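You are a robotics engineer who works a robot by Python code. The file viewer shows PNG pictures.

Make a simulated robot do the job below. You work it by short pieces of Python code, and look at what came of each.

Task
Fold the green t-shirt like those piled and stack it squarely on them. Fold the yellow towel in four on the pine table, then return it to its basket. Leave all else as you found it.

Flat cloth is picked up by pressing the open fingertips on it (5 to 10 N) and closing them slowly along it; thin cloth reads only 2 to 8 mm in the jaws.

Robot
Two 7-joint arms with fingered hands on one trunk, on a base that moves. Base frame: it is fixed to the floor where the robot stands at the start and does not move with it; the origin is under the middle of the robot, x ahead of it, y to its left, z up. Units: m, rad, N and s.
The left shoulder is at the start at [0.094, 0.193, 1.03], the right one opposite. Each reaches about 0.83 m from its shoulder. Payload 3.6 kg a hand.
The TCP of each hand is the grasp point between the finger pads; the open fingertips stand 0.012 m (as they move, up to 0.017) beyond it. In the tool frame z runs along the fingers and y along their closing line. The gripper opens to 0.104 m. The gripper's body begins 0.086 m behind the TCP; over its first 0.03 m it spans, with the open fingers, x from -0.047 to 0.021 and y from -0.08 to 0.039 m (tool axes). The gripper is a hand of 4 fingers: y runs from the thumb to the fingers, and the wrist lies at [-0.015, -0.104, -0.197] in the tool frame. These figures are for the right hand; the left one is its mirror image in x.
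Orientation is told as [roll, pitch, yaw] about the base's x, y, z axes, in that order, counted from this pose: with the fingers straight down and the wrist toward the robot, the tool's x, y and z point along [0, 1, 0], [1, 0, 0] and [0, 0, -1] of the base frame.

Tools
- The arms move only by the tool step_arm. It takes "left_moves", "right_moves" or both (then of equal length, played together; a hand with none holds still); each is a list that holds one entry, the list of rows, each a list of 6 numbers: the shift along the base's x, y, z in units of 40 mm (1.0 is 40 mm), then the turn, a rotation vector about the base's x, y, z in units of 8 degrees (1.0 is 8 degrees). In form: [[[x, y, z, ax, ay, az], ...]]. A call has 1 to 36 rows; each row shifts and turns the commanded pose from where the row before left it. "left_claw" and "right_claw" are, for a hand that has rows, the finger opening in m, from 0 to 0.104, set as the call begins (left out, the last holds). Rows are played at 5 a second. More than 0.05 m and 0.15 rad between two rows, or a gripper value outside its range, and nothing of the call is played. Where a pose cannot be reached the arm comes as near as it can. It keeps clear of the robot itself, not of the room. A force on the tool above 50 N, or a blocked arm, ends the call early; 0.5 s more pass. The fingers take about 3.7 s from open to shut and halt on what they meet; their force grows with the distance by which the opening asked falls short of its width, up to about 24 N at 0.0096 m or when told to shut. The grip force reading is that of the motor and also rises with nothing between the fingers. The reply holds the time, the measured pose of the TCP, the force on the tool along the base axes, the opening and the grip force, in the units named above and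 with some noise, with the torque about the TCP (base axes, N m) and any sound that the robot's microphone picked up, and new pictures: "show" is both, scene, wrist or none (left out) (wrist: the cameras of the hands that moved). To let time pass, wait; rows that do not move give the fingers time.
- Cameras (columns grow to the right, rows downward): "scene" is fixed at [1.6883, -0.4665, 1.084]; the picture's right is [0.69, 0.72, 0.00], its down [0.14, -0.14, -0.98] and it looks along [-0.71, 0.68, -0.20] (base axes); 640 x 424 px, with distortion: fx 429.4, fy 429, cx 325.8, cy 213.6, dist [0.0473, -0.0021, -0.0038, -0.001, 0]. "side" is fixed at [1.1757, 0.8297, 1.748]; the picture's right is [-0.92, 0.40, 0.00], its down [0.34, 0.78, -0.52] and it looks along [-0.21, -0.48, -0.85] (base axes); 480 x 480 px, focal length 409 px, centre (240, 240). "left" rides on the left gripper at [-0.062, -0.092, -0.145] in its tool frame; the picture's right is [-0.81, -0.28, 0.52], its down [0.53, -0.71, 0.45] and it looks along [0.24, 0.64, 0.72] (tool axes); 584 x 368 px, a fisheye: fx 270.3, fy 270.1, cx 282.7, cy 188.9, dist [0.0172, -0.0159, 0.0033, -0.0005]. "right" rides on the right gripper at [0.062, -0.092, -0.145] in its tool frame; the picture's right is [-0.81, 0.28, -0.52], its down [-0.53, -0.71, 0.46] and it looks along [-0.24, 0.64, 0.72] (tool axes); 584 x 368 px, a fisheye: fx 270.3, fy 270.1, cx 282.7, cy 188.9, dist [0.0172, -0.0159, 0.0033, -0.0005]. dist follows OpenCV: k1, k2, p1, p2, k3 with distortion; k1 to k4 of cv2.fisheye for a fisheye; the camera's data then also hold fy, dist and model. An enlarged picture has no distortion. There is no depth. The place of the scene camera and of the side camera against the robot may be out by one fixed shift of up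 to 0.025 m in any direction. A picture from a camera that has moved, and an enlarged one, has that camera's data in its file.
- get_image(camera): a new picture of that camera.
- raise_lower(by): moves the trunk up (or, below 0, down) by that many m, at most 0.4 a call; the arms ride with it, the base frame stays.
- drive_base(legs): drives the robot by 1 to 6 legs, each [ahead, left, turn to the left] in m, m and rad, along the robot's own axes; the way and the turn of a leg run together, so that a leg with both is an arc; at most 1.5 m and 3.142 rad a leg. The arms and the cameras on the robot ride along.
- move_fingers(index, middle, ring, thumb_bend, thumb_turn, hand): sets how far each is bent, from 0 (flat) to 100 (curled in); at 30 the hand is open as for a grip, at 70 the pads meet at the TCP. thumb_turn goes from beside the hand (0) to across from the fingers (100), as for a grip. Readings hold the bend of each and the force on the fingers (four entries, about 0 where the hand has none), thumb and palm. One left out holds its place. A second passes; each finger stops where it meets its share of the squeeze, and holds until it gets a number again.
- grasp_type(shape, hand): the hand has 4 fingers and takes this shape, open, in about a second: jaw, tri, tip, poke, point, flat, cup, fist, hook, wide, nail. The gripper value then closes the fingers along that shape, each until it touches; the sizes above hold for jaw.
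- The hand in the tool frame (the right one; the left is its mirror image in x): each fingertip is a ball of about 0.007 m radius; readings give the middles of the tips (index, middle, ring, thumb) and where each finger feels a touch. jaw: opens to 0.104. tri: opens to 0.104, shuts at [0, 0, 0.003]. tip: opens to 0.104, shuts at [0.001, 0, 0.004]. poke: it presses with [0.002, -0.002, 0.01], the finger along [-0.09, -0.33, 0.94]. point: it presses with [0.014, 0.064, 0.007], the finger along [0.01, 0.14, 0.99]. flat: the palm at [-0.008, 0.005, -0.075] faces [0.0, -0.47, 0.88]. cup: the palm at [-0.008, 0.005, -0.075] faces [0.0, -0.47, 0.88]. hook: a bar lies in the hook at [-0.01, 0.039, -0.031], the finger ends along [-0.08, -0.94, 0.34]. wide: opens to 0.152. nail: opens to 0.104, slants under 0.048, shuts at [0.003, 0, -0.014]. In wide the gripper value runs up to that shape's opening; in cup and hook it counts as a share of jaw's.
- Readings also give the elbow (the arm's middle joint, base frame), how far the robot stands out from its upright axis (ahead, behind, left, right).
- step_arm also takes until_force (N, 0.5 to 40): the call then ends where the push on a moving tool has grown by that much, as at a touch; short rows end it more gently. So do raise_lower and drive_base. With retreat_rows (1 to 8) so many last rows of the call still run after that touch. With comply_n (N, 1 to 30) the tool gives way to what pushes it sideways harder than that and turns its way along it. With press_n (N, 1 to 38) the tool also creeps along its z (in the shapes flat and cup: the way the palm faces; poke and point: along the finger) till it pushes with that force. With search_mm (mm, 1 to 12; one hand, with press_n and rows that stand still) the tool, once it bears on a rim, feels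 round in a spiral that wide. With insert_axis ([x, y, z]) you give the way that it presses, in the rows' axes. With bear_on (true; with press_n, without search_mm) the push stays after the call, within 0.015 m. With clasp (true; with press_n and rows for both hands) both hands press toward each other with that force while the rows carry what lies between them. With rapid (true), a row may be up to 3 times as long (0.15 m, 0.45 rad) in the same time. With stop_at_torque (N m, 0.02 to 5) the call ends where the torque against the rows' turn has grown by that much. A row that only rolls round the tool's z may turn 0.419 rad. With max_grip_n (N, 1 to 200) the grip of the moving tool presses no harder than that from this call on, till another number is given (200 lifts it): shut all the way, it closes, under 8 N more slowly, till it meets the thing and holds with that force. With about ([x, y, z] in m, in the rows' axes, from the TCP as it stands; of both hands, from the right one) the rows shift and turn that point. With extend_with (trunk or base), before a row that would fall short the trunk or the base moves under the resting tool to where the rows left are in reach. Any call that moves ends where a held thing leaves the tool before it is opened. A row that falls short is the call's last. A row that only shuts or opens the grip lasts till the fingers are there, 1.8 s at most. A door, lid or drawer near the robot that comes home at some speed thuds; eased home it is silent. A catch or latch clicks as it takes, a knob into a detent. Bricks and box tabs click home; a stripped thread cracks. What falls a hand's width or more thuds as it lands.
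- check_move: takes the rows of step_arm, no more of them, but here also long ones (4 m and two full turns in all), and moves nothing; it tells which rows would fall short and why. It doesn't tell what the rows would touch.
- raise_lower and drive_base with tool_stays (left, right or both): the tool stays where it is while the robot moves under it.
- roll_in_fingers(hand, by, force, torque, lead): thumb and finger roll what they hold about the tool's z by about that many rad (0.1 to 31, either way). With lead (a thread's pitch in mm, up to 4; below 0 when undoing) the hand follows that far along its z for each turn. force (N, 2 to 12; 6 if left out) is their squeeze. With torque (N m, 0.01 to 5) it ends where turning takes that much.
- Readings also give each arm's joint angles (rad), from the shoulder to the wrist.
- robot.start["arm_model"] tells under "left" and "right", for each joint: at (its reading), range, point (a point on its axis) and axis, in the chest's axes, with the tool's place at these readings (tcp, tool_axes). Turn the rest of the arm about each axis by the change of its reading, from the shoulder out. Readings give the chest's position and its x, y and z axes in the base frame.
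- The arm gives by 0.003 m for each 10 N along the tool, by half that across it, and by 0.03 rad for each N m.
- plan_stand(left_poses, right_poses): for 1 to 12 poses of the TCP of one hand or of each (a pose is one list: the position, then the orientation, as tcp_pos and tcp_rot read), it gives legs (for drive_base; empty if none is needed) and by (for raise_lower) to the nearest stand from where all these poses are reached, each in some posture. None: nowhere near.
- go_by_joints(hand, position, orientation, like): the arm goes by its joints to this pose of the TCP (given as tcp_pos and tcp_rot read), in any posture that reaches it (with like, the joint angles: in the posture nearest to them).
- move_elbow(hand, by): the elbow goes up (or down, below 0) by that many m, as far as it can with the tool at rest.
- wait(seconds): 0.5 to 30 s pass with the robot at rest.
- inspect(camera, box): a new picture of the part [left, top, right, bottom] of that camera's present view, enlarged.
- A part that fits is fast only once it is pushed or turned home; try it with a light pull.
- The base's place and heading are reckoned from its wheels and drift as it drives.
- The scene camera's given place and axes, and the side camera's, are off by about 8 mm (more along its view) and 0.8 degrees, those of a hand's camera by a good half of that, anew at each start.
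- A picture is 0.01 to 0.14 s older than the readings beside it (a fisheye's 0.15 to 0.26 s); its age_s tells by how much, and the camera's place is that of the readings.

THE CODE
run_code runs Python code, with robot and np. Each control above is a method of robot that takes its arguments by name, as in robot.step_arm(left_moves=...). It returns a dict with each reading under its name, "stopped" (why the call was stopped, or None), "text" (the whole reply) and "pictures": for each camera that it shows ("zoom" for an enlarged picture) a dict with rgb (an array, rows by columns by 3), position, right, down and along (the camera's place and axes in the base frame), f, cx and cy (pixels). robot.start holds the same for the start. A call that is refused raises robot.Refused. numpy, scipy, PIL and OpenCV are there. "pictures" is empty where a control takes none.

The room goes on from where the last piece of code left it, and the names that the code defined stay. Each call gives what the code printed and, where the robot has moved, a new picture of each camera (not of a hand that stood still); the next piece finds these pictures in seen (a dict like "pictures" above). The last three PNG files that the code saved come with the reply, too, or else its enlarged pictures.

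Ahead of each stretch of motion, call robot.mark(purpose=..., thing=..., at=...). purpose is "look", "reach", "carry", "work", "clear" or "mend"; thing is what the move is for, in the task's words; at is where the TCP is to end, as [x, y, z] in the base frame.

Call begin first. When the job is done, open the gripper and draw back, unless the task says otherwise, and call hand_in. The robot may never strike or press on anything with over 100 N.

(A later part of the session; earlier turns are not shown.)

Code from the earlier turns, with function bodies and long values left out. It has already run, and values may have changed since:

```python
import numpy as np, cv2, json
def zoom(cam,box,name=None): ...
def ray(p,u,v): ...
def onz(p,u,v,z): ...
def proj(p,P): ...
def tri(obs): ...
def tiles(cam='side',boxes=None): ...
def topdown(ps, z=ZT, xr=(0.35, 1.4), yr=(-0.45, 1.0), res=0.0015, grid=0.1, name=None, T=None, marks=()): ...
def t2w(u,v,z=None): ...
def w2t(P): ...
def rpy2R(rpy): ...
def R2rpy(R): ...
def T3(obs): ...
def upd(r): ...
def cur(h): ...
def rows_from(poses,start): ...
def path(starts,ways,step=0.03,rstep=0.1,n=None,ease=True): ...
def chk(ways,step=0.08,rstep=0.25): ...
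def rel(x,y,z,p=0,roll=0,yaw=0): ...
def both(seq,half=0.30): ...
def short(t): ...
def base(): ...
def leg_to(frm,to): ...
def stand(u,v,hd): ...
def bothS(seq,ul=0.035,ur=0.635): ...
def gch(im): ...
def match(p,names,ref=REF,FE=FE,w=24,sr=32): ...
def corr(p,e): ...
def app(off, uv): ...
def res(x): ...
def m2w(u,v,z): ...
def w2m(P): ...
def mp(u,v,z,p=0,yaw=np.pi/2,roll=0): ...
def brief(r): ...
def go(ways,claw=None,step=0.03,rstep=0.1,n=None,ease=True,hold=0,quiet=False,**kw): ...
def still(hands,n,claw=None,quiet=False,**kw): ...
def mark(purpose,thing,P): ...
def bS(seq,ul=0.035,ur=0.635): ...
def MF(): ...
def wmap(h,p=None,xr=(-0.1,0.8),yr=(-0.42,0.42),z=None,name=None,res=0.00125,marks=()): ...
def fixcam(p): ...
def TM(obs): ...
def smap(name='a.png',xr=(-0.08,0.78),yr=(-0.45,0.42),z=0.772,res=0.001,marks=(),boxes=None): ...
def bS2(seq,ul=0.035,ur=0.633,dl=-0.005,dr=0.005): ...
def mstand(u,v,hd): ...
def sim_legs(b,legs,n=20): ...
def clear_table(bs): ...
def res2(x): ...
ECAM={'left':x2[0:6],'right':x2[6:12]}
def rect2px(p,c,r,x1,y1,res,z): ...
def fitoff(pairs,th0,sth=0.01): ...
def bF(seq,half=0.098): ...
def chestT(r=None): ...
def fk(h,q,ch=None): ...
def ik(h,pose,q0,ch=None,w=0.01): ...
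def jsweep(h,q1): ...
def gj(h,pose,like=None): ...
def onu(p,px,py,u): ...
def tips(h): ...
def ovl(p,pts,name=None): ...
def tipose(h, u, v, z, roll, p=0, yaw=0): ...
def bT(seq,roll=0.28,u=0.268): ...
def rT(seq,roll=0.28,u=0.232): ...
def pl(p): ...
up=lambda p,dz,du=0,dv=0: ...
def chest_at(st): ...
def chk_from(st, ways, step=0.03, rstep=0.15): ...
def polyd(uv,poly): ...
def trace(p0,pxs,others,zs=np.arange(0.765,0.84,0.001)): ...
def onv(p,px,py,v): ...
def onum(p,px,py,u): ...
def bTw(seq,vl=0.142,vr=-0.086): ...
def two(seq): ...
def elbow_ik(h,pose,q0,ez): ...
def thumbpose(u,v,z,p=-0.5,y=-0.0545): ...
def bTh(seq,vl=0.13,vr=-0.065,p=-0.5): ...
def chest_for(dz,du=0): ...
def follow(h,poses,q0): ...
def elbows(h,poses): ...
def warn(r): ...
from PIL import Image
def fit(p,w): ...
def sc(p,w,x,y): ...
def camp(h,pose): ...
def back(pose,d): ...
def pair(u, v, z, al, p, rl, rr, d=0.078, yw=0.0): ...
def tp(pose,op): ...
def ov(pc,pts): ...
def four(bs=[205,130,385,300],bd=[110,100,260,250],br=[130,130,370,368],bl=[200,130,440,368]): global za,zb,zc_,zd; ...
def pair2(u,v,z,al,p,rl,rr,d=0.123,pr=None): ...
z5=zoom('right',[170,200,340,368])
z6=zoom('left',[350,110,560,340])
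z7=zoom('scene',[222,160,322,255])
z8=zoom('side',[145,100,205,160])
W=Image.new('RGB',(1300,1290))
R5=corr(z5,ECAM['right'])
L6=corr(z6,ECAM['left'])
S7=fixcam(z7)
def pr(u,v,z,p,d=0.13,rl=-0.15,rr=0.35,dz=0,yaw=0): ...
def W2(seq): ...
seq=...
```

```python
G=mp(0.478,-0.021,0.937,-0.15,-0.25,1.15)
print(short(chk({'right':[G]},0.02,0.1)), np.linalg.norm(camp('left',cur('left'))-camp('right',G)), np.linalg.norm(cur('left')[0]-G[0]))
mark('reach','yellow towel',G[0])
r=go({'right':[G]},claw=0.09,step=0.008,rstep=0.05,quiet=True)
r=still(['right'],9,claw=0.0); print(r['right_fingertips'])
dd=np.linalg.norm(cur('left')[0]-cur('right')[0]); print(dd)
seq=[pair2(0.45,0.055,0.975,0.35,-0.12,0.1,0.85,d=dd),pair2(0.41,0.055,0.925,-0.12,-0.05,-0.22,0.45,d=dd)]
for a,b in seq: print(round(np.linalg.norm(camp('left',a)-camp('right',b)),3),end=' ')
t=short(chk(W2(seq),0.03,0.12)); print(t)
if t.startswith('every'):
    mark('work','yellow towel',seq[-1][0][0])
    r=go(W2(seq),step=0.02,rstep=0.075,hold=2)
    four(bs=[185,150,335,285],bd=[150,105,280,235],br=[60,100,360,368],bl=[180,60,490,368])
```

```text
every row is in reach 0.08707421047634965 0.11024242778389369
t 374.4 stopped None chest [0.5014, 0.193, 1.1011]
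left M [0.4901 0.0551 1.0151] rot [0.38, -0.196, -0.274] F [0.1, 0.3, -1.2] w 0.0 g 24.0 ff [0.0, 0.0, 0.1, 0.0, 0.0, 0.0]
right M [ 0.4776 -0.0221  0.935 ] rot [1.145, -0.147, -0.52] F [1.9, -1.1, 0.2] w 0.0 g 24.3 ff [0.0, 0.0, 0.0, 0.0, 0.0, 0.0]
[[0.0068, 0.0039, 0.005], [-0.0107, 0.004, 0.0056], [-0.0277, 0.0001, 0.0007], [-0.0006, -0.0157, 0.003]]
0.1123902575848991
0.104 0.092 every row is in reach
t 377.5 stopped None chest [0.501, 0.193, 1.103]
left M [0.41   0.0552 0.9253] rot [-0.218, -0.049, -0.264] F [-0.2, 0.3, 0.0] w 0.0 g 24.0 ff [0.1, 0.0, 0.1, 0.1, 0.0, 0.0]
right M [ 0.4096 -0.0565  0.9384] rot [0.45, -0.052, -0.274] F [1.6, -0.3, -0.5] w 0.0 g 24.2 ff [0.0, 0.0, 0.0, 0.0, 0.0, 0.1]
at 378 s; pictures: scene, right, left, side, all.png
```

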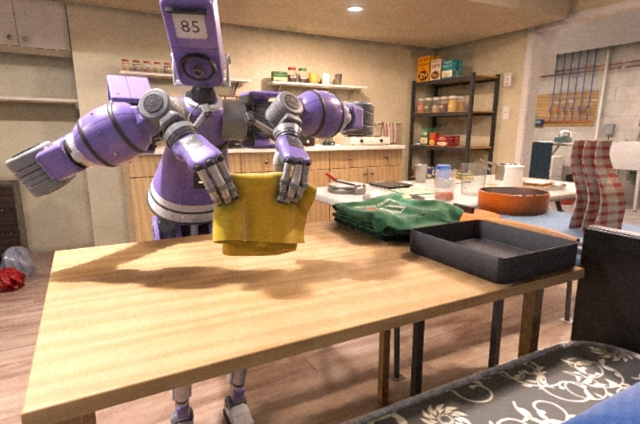

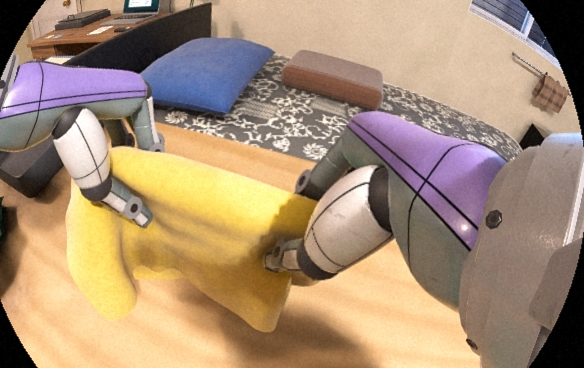

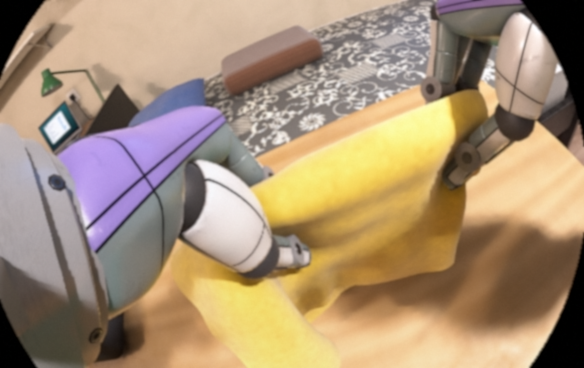

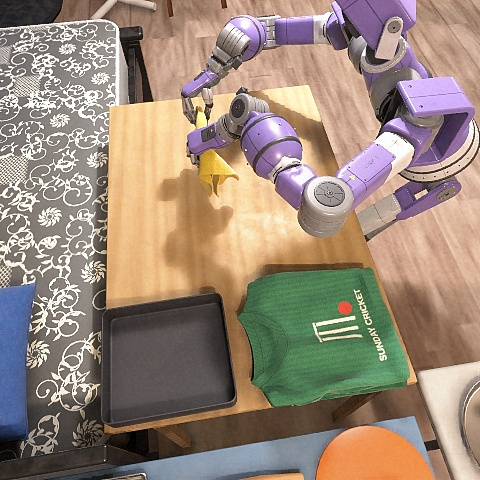

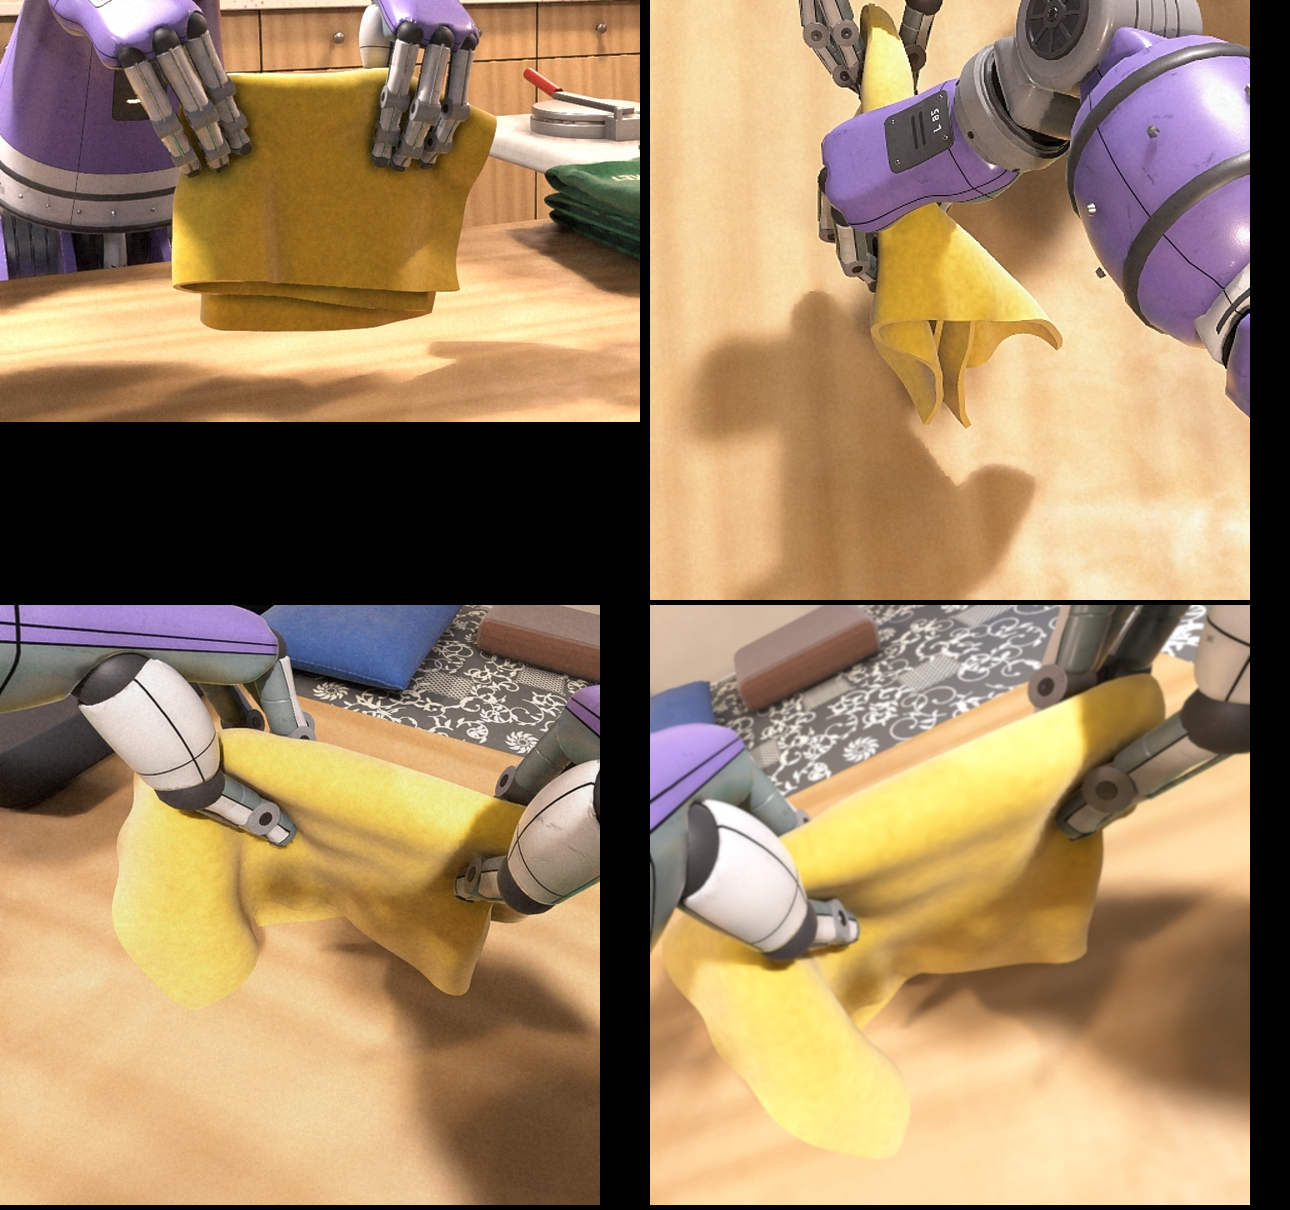

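```python
seq=[pair2(0.415,0.055,0.897,-0.11,0.0,-0.22,0.45,d=dd),pair2(0.452,0.055,0.858,-0.1,0.15,-0.22,0.45,d=dd),pair2(0.492,0.055,0.822,-0.08,0.32,-0.22,0.45,d=dd),pair2(0.532,0.055,0.793,-0.06,0.48,-0.22,0.45,d=dd)]
ret=[pair2(0.565,0.06,0.82,-0.06,0.35,-0.22,0.45,d=0.122),pair2(0.58,0.07,0.87,0,0.15,-0.22,0.4,d=0.14)]
t=short(chk(W2(seq+ret),0.02,0.12)); print(t)
if t.startswith('every'):
    mark('work','yellow towel',seq[-1][0][0])
    r=go(W2(seq),step=0.016,rstep=0.075,hold=1)
    four(bs=[215,200,365,310],bd=[120,110,240,230],br=[60,100,360,368],bl=[180,60,490,368])
```

```text
every row is in reach
t 381.1 stopped None chest [0.5013, 0.193, 1.1008]
left M [0.532  0.0546 0.793 ] rot [-0.225, 0.477, -0.278] F [-0.5, 0.0, -0.2] w 0.0 g 23.5 ff [0.2, 0.0, 0.0, 0.0, 0.0, 0.0]
right M [ 0.5323 -0.0571  0.7991] rot [0.447, 0.482, -0.271] F [1.0, -0.2, -0.3] w 0.0 g 24.0 ff [0.0, 0.0, 0.0, 0.1, 0.0, 0.0]
at 381 s; pictures: scene, right, left, side, all.png
```

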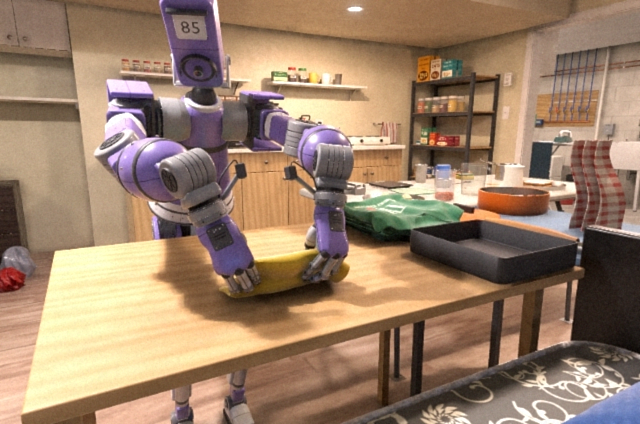

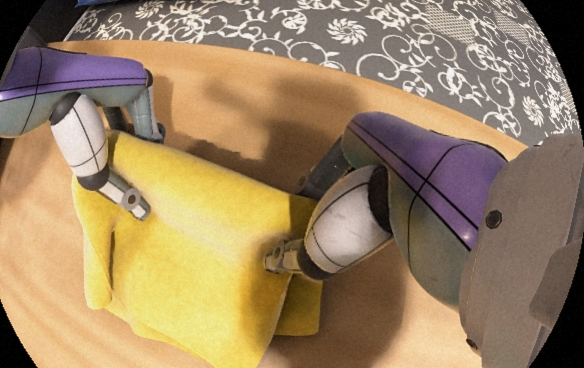

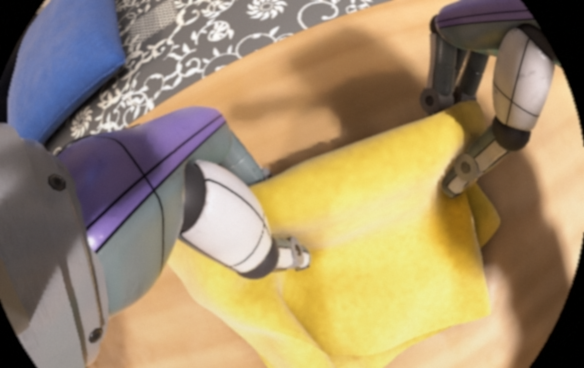

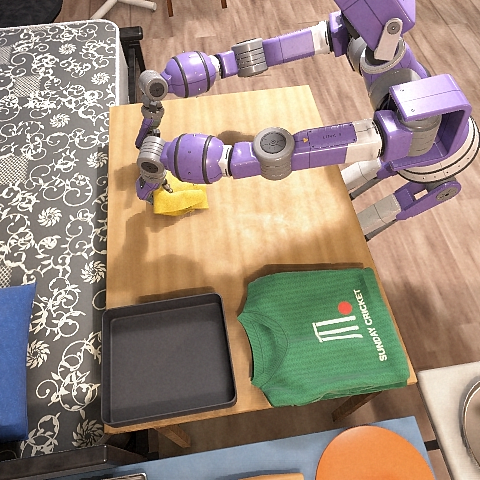

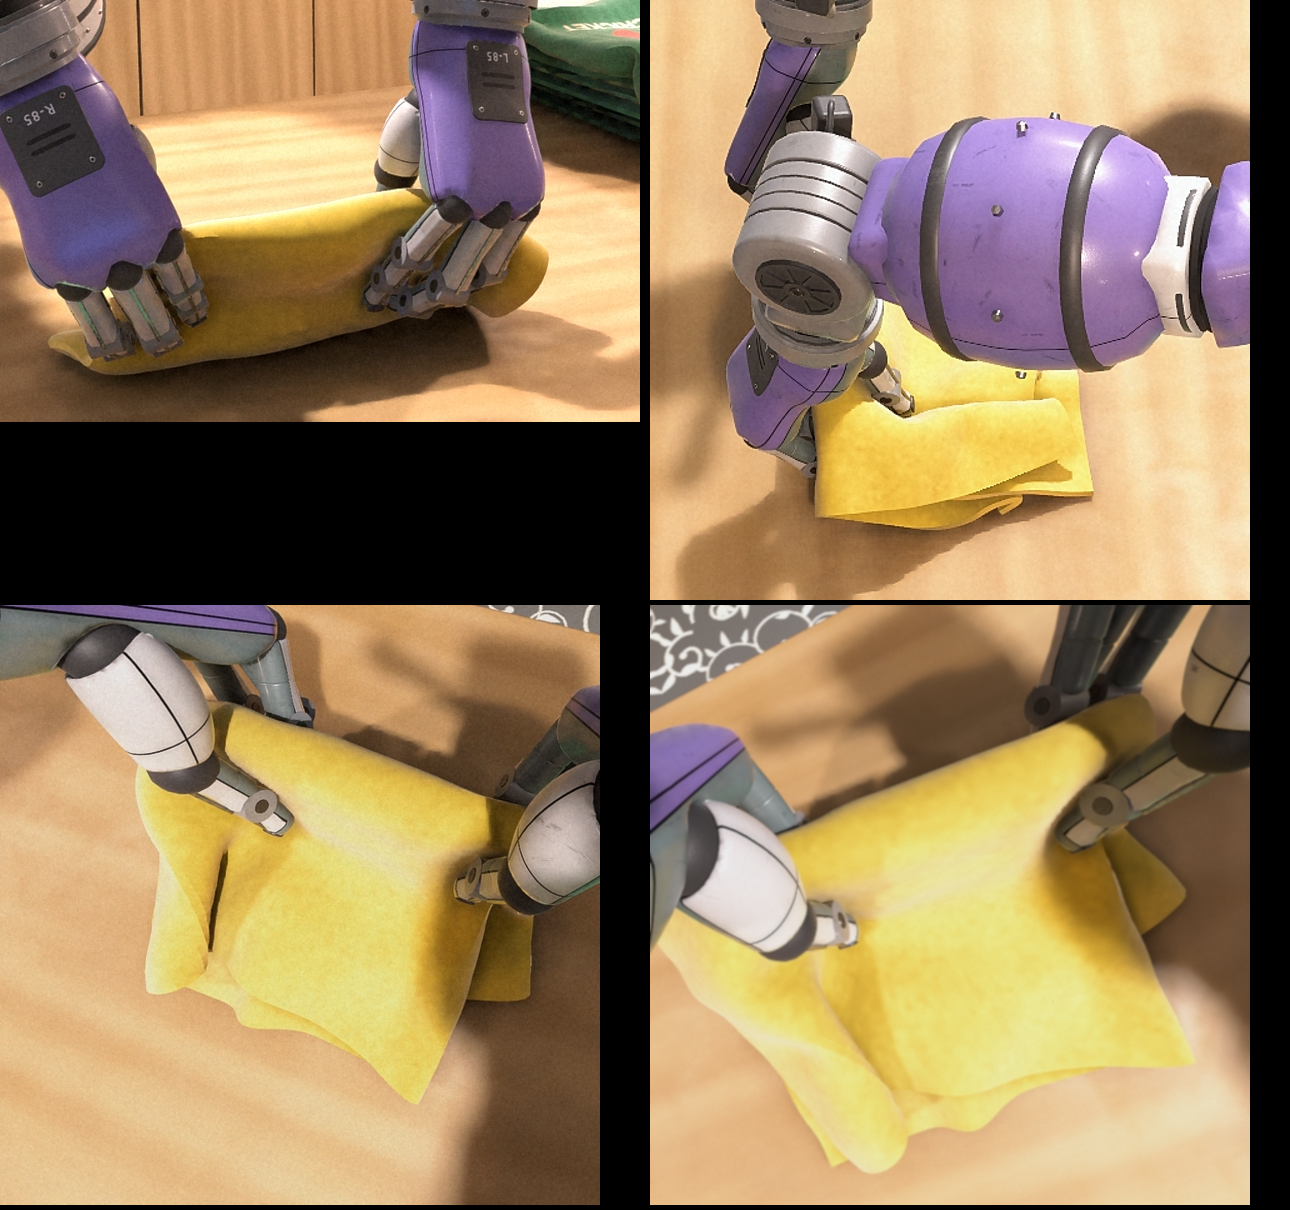

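```python
mark('clear','yellow towel',ret[-1][0][0])
r=still(['left','right'],3,claw=0.03,quiet=True)
ret=[pair2(0.560,0.06,0.815,-0.06,0.4,-0.22,0.45,d=0.122),pair2(0.585,0.07,0.86,0,0.15,-0.2,0.4,d=0.14),pair2(0.57,0.08,0.91,0,0.05,-0.15,0.25,d=0.16)]
t=short(chk(W2(ret),0.02,0.12)); print(t)
r=go(W2(ret),claw=0.06,step=0.016,rstep=0.075,hold=1)
four(bs=[215,220,365,310],bd=[120,120,240,240],br=[60,100,360,368],bl=[200,100,510,368])
```

```text
left hand would fall short: row 1, 2 (row 1: the arm is stretched; short by 0.003 m and 0.0 rad; another posture of the arm reaches the last pose; with extend_with the ro
t 383.7 stopped None chest [0.5013, 0.1932, 1.1009]
left M [0.5424 0.0573 0.8011] rot [-0.22, 0.449, -0.272] F [-0.4, 0.1, -0.2] w 0.0584 g 0.1 ff [0.0, 0.0, 0.0, 0.0, 0.0, 0.1]
right M [ 0.5554 -0.0611  0.8188] rot [0.452, 0.419, -0.276] F [1.0, -0.3, -0.3] w 0.0584 g 0.1 ff [0.0, 0.1, 0.0, 0.0, 0.1, 0.1]
at 384 s; pictures: scene, right, left, side, all.png
```

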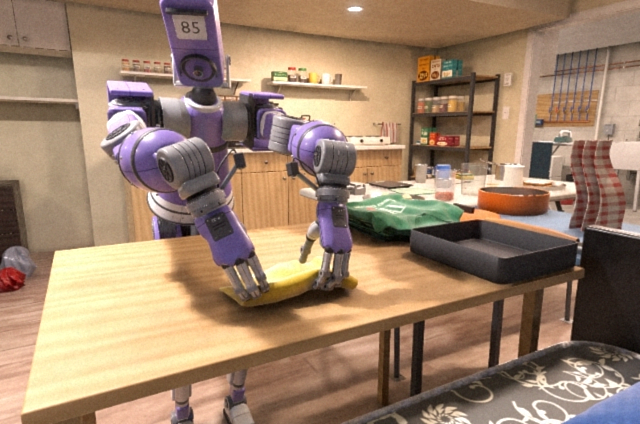

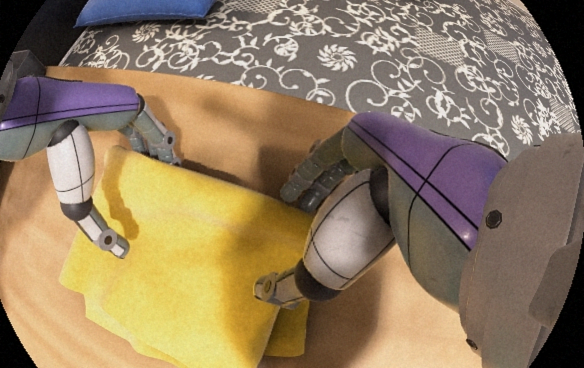

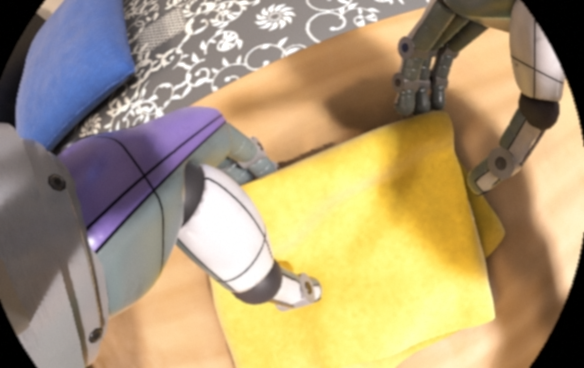

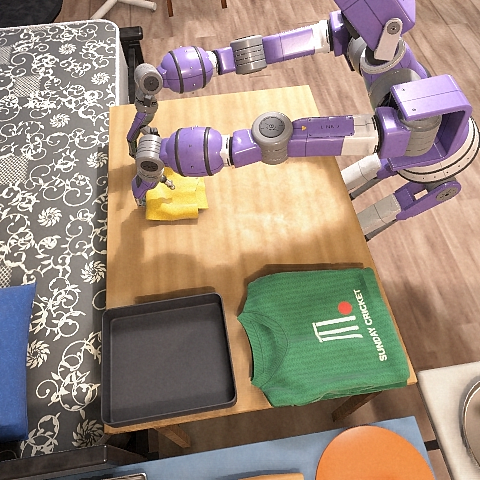

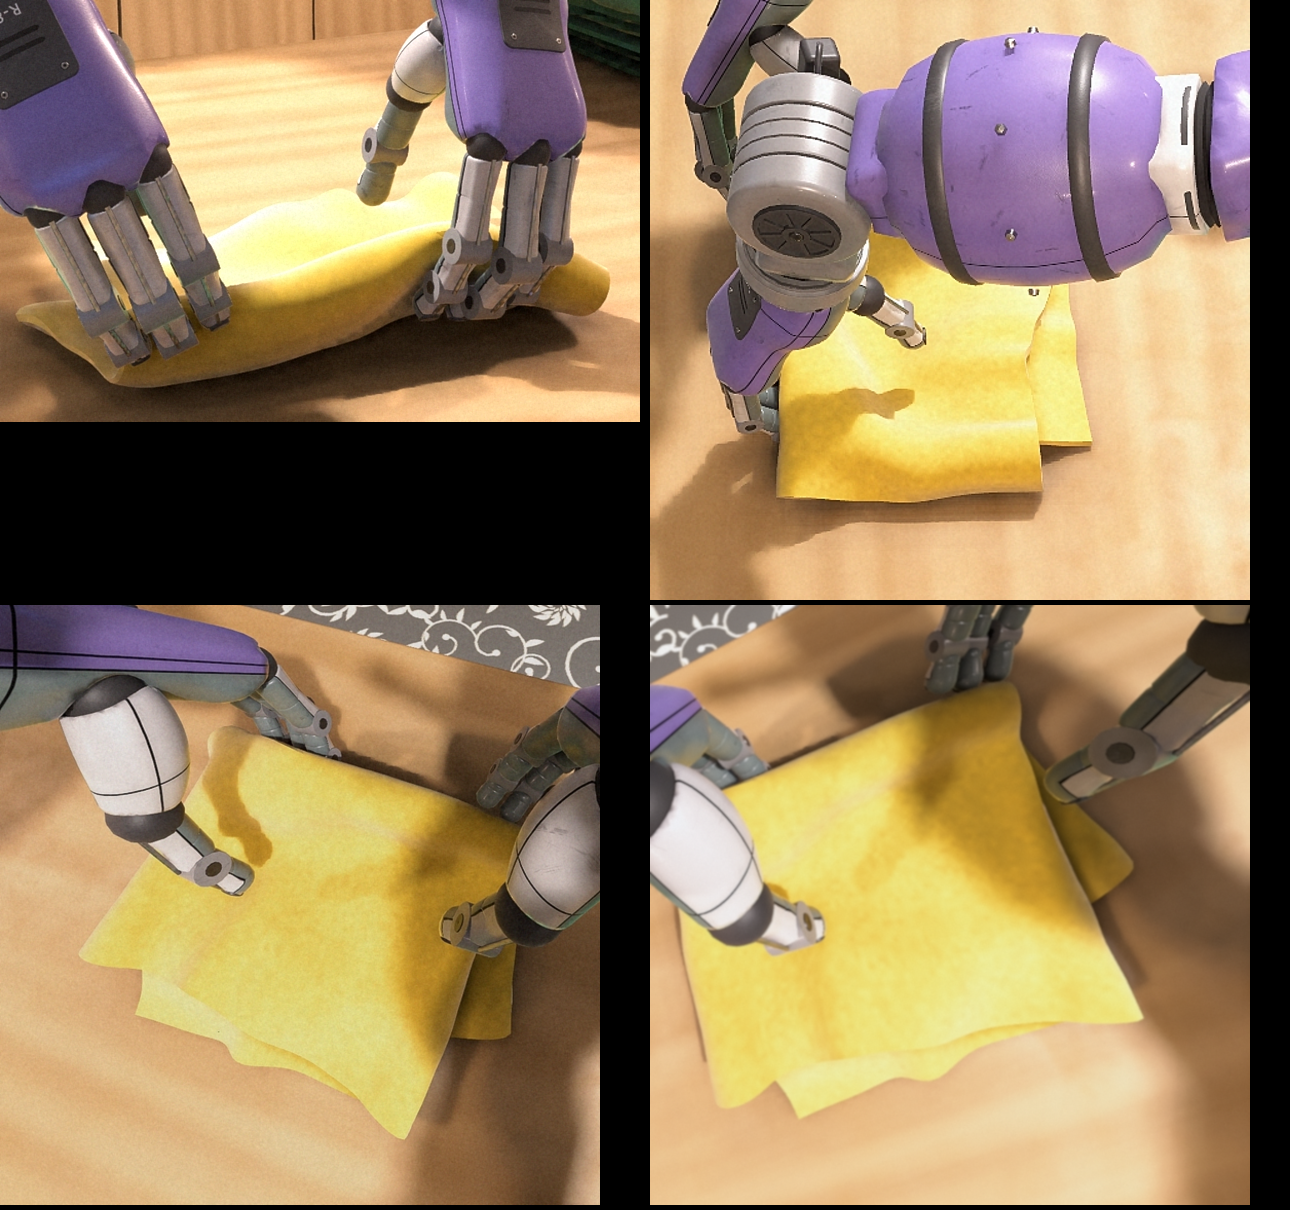

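```python
pl=robot.get_image(camera='left')['pictures']['left']; prr=robot.get_image(camera='right')['pictures']['right']
wmap('right',p=prr,xr=(0.3,0.66),yr=(-0.2,0.2),z=0.772,name='/tmp/a.png',res=0.0006)
wmap('left',p=pl,xr=(0.3,0.66),yr=(-0.2,0.2),z=0.772,name='/tmp/b.png',res=0.0006)
W=Image.new('RGB',(1345,600)); W.paste(Image.open('/tmp/b.png'),(0,0)); W.paste(Image.open('/tmp/a.png'),(675,0)); W.save('/tmp/all.png')
import os; os.remove('/tmp/a.png'); os.remove('/tmp/b.png')
```

```text
at 384 s; pictures: all.png
```

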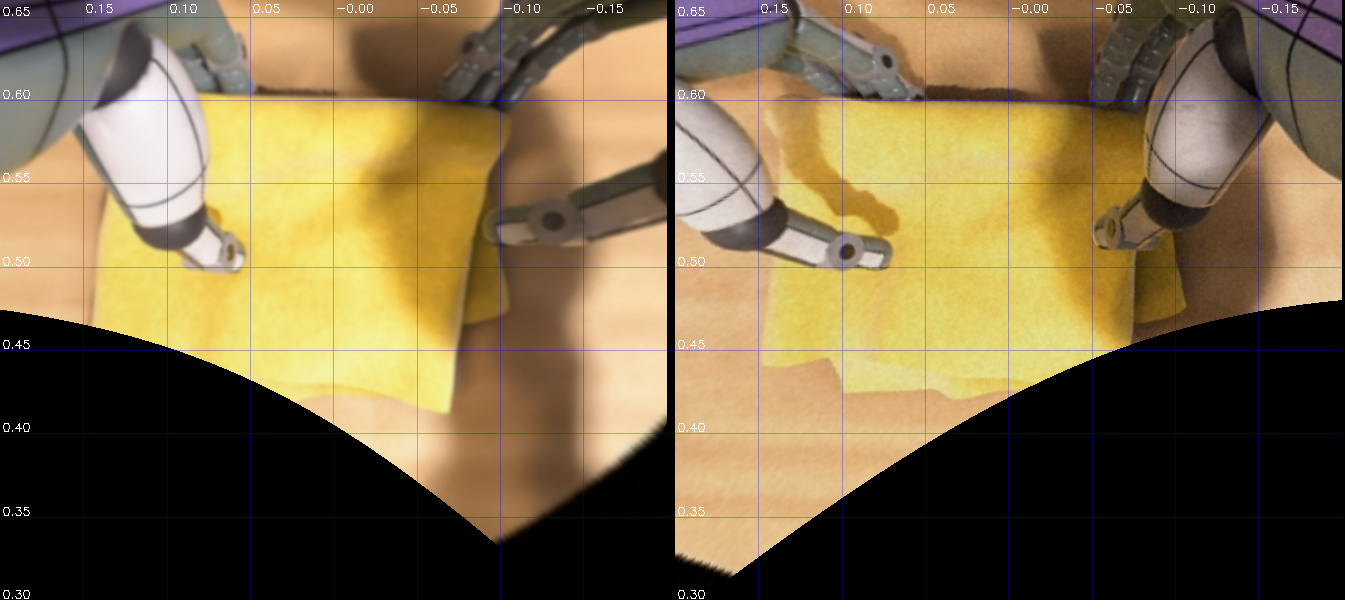

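```python
def tpose(u,v,z,p,roll,op,yaw=0,which='thumb',h='right'):
    R=mp(0,0,0,p,yaw,roll)[1]
    t=np.array([0,-op/2-0.007,0.003]) if which=='thumb' else np.array([0.011 if h=='left' else -0.011,op/2+0.007,0.003])
    return (m2w(u,v,z)-R@t,R)
PIN=tpose(0.487,-0.092,0.800,-0.5,0.7,0.08)
DR0=tpose(0.530,-0.028,0.815,0.15,0,0.06,which='f',h='left')
DR1=tpose(0.585,-0.031,0.783,0.15,0,0.06,which='f',h='left')
ways={'left':[mp(0.575,0.057,0.802,0.02,0,-0.12),mp(0.575,0.05,0.835,0.02,0,-0.08),mp(0.53,0.0,0.84,0.1,0,0),DR0],
      'right':[mp(0.57,-0.075,0.84,0.15,0,0.45),mp(0.555,-0.11,0.86,-0.15,0,0.6),up(PIN,0.02,0,-0.01),PIN]}
t=short(chk(ways,0.02,0.12)); print(t)
w2={'left':ways['left']+[up(DR0,-0.032),DR1],'right':ways['right']+[up(PIN,-0.024)]*2}
t2=short(chk(w2,0.03,0.15)); print(t2)
for a,b in zip(w2['left'],w2['right']): print(round(np.linalg.norm(camp('left',a)-camp('right',b)),3),end=' ')
if t.startswith('every') and t2.startswith('every'):
    mark('mend','yellow towel',PIN[0])
    r=go(ways,claw={'right':0.08},step=0.018,rstep=0.08)
    four(bs=[205,220,375,315],bd=[120,110,240,230],br=[100,100,400,368],bl=[200,100,510,368])
```

```text
every row is in reach
every row is in reach
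0.112 0.15 0.134 0.094 0.088 0.127 t 388.2 stopped None chest [0.5014, 0.193, 1.1007]
left M [ 0.4948 -0.039   0.8229] rot [0.0, 0.148, -0.274] F [0.0, 0.4, 0.3] w 0.0588 g 0.1 ff [0.0, 0.1, 0.1, 0.0, 0.1, 0.1]
right M [ 0.5273 -0.0935  0.8238] rot [0.693, -0.508, -0.262] F [1.6, -0.7, 0.0] w 0.0788 g 0.1 ff [0.1, 0.1, 0.0, 0.0, 0.0, 0.0]
at 388 s; pictures: scene, right, left, side, all.png
```

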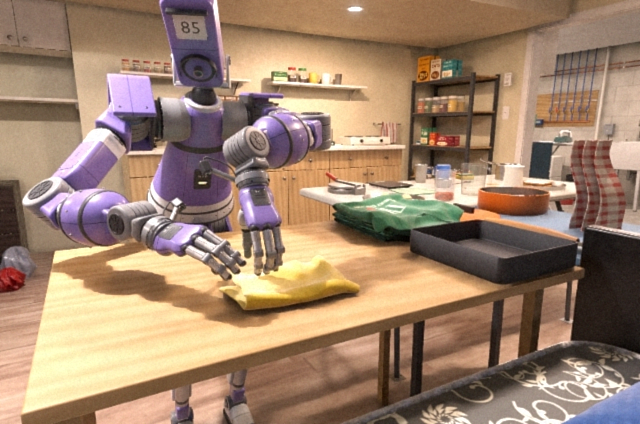

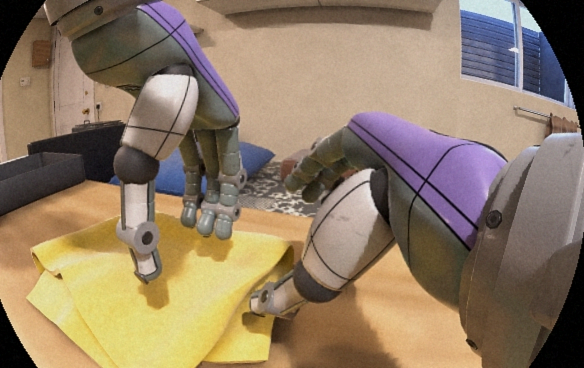

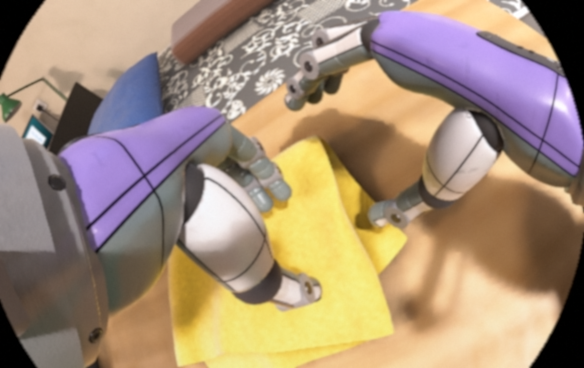

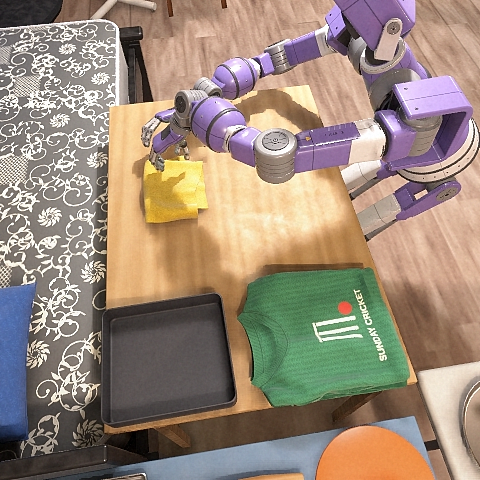

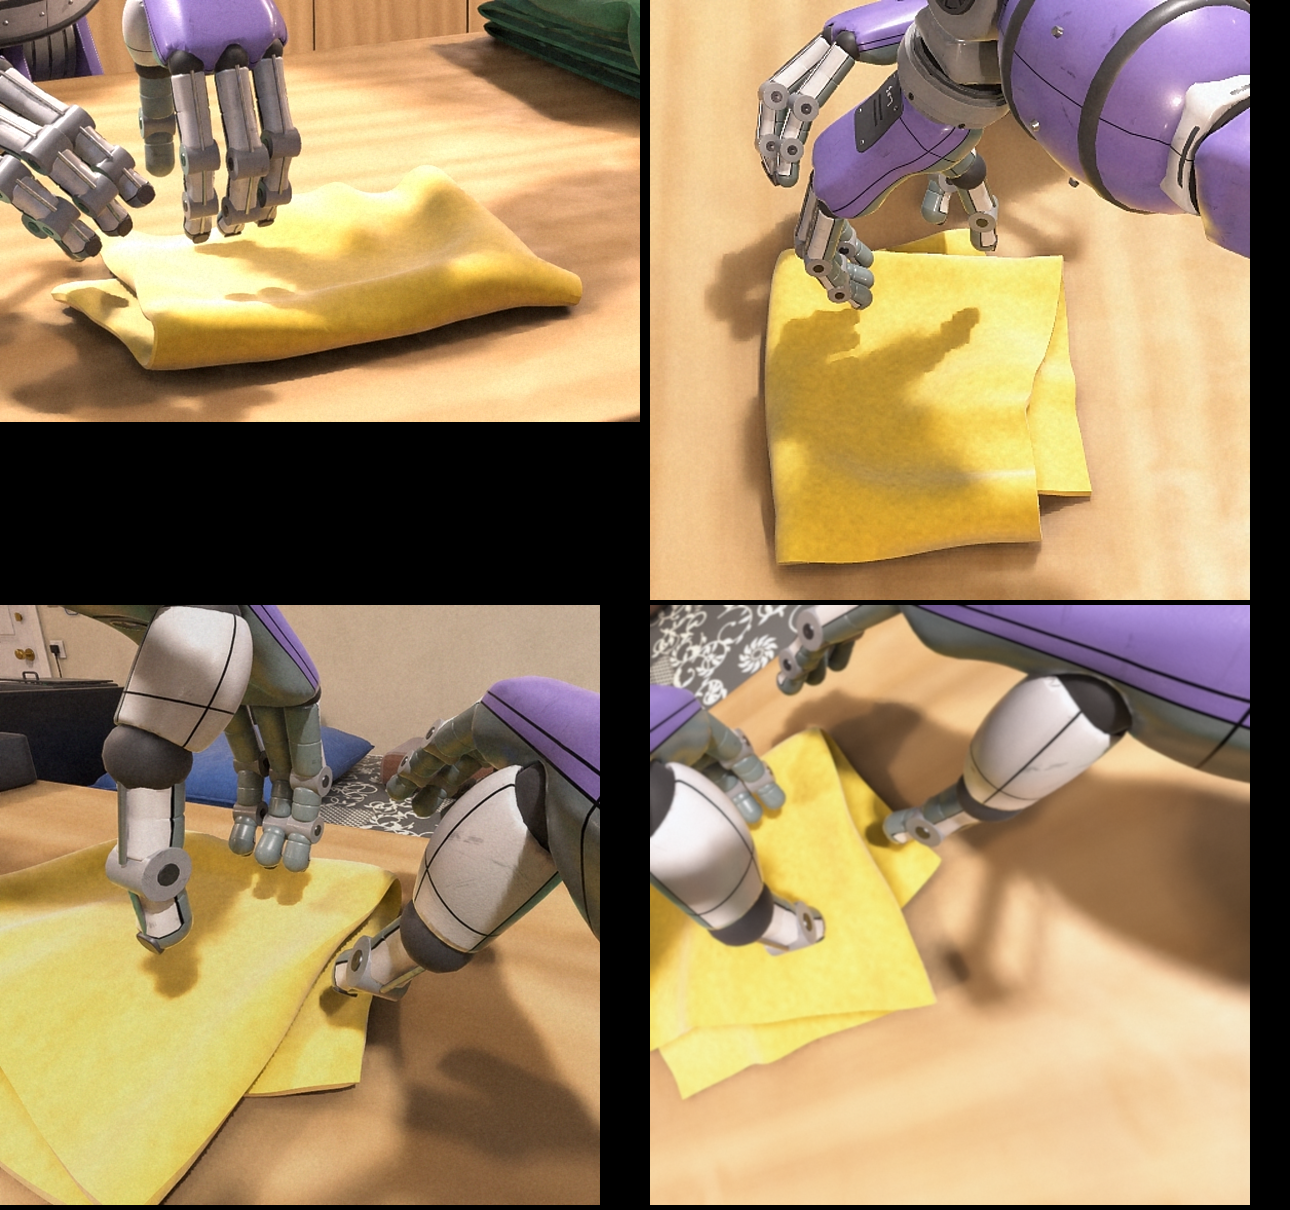

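```python
def both(xr=(0.35,0.66),yr=(-0.18,0.2),z=0.773,marks=(),res=0.0006):
    pl=robot.get_image(camera='left')['pictures']['left']; prr=robot.get_image(camera='right')['pictures']['right']
    wmap('right',p=prr,xr=xr,yr=yr,z=z,name='/tmp/a.png',res=res,marks=marks)
    wmap('left',p=pl,xr=xr,yr=yr,z=z,name='/tmp/b.png',res=res,marks=marks)
    a,b=Image.open('/tmp/a.png').copy(),Image.open('/tmp/b.png').copy()
    W=Image.new('RGB',(a.width*2+8,a.height)); W.paste(b,(0,0)); W.paste(a,(a.width+8,0))
    os.remove('/tmp/a.png'); os.remove('/tmp/b.png'); W.save('/tmp/all.png')
mk=[w2m(t)[:2] for t in tips('right')[3:]+tips('left')]
print(np.round(mk,3))
both(marks=mk)
```

```text
[[ 0.486 -0.092]
 [ 0.53  -0.046]
 [ 0.53  -0.028]
 [ 0.533 -0.011]
 [ 0.457 -0.039]]
at 388 s; pictures: all.png
```

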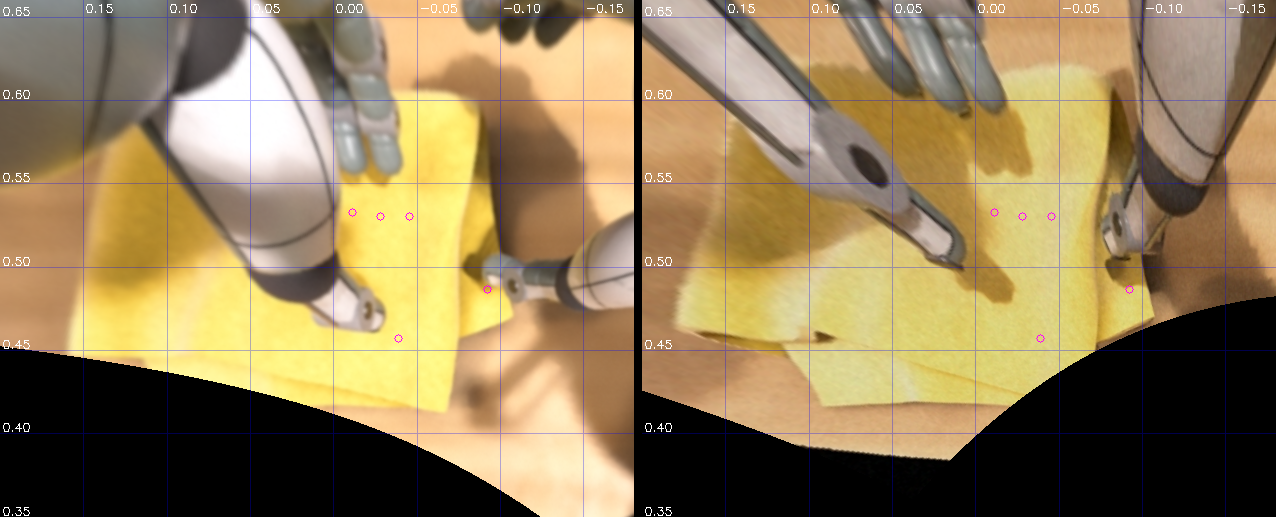

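```python
P2=tpose(0.484,-0.090,0.768,-0.5,0.7,0.08)
mark('mend','yellow towel',P2[0])
r=go({'right':[P2]},step=0.004,ease=False,until_force=5); print(np.round([w2m(t) for t in tips('right')],3))
D0=tpose(0.528,-0.032,0.776,0.15,0,0.06,which='f',h='left')
r=go({'left':[D0]},step=0.004,ease=False,until_force=1.5); print(np.round([w2m(t) for t in tips('left')],3))
```

```text
t 390.3 stopped None chest [0.501, 0.193, 1.1007]
left M [ 0.4948 -0.0389  0.8234] rot [0.0, 0.148, -0.276] F [-0.2, 0.2, 0.3] w 0.0588 g 0.1 ff [0.0, 0.0, 0.0, 0.1, 0.0, 0.0]
right M [ 0.5234 -0.0932  0.7954] rot [0.698, -0.497, -0.274] F [0.8, -2.2, 4.9] w 0.0784 g 0.3 ff [0.1, 0.0, 0.0, 0.0, 0.0, 0.1]
[[ 0.564 -0.086  0.819]
 [ 0.57  -0.099  0.81 ]
 [ 0.572 -0.116  0.802]
 [ 0.484 -0.09   0.773]]
t 392.8 stopped stopped in row 10 (left hand): the force on the tool changed by as much as was asked; the commanded pose now lies on the row's line, as far along as the tool got chest [0.5012, 0.1931, 1.1007]
left M [ 0.4919 -0.0424  0.7917] rot [0.002, 0.147, -0.265] F [0.3, 0.2, 1.1] w 0.0596 g 0.1 ff [0.0, 0.1, 0.0, 0.0, 0.0, 0.0]
right M [ 0.5242 -0.0922  0.7983] rot [0.71, -0.494, -0.279] F [2.6, -0.7, 4.3] w 0.0804 g 0.0 ff [0.0, 0.0, 0.0, 0.0, 0.0, 0.0]
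[[ 0.528 -0.049  0.782]
 [ 0.527 -0.031  0.783]
 [ 0.53  -0.014  0.785]
 [ 0.454 -0.043  0.795]]
at 393 s; pictures: scene, right, left, side
```

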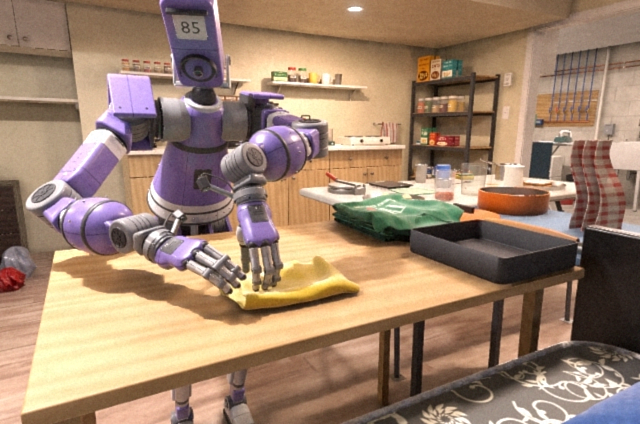

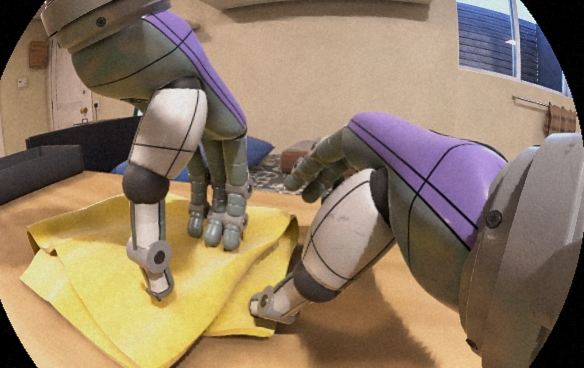

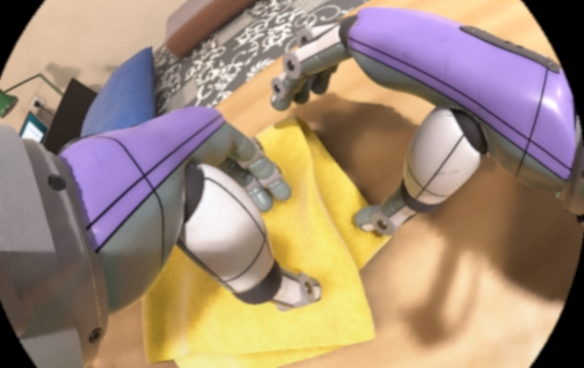

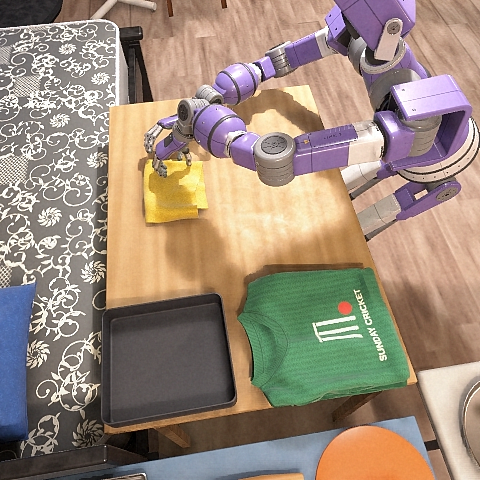

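```python
D1=up(cur('left'),0,0.03,-0.005)
mark('mend','yellow towel',D1[0])
r=go({'left':[D1]},step=0.005,ease=False,press_n=2); print(np.round([w2m(t) for t in tips('left')],3))
mk=[w2m(t)[:2] for t in tips('right')[3:]+tips('left')]
both(marks=mk)
zoom('scene',[205,235,375,320],'/tmp/s.png');
```

```text
t 394.6 stopped None chest [0.5009, 0.1931, 1.1007]
left M [ 0.5215 -0.0477  0.7898] rot [0.0, 0.147, -0.267] F [-2.2, 0.4, 2.4] w 0.06 g 0.0 ff [0.1, 0.0, 0.1, 0.0, 0.0, 0.1]
right M [ 0.5236 -0.0925  0.7969] rot [0.707, -0.494, -0.279] F [1.4, -0.6, 2.6] w 0.078 g 0.0 ff [0.0, 0.0, 0.1, 0.1, 0.0, 0.0]
[[ 0.557 -0.054  0.78 ]
 [ 0.557 -0.036  0.781]
 [ 0.559 -0.019  0.783]
 [ 0.484 -0.048  0.793]]
at 395 s; pictures: scene, left, side, all.png, s.png
```

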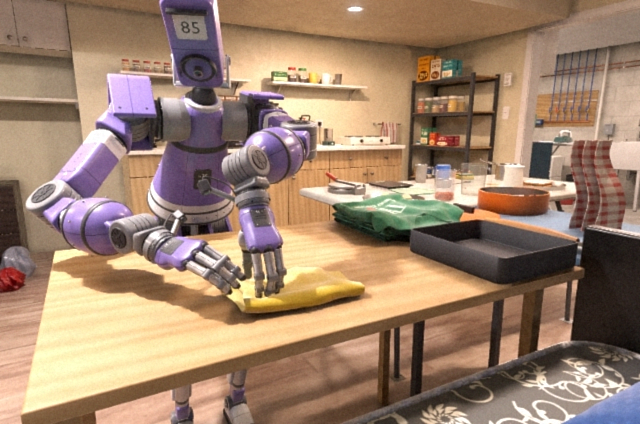

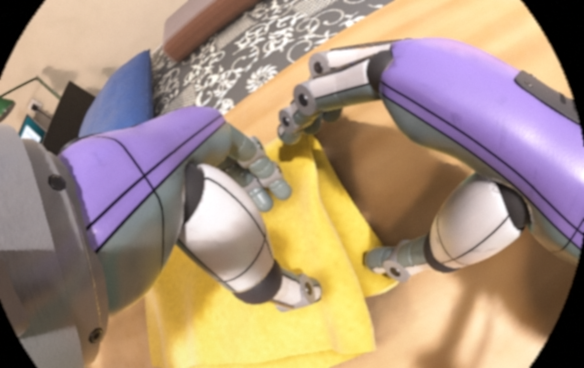

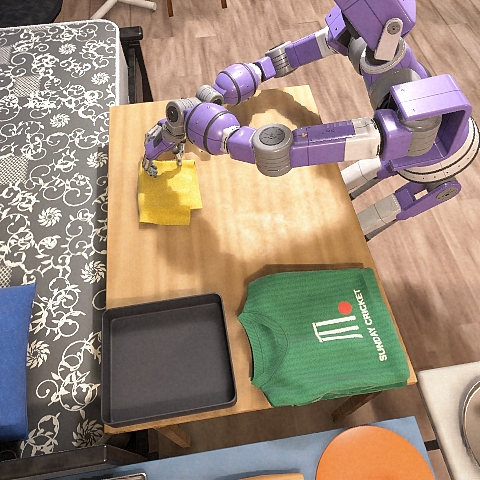

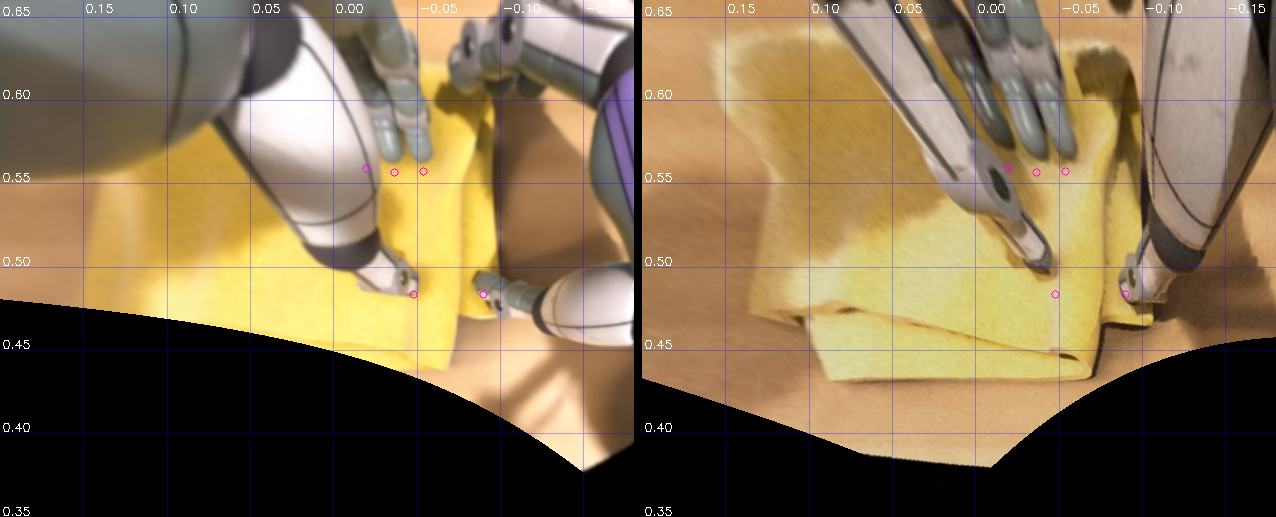

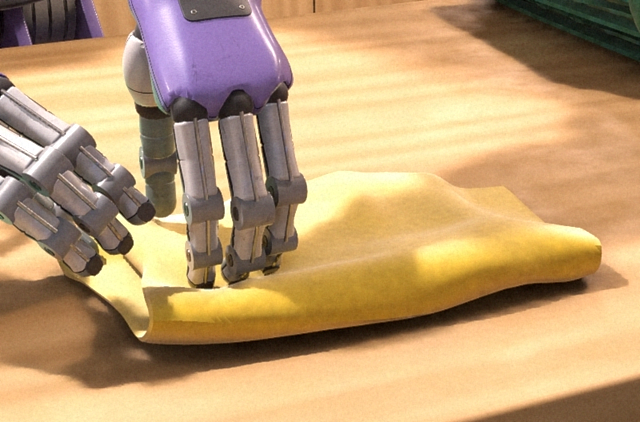

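```python
zz=zoom('side',[125,140,220,235])
topdown([fixcam(zz)],z=0.772,T=MF(),xr=(0.36,0.68),yr=(-0.14,0.2),res=0.0005,grid=0.05,name='/tmp/a.png')
z5=zoom('right',[0,200,300,368],'/tmp/b.png')
```

```text
at 395 s; pictures: a.png, b.png
```

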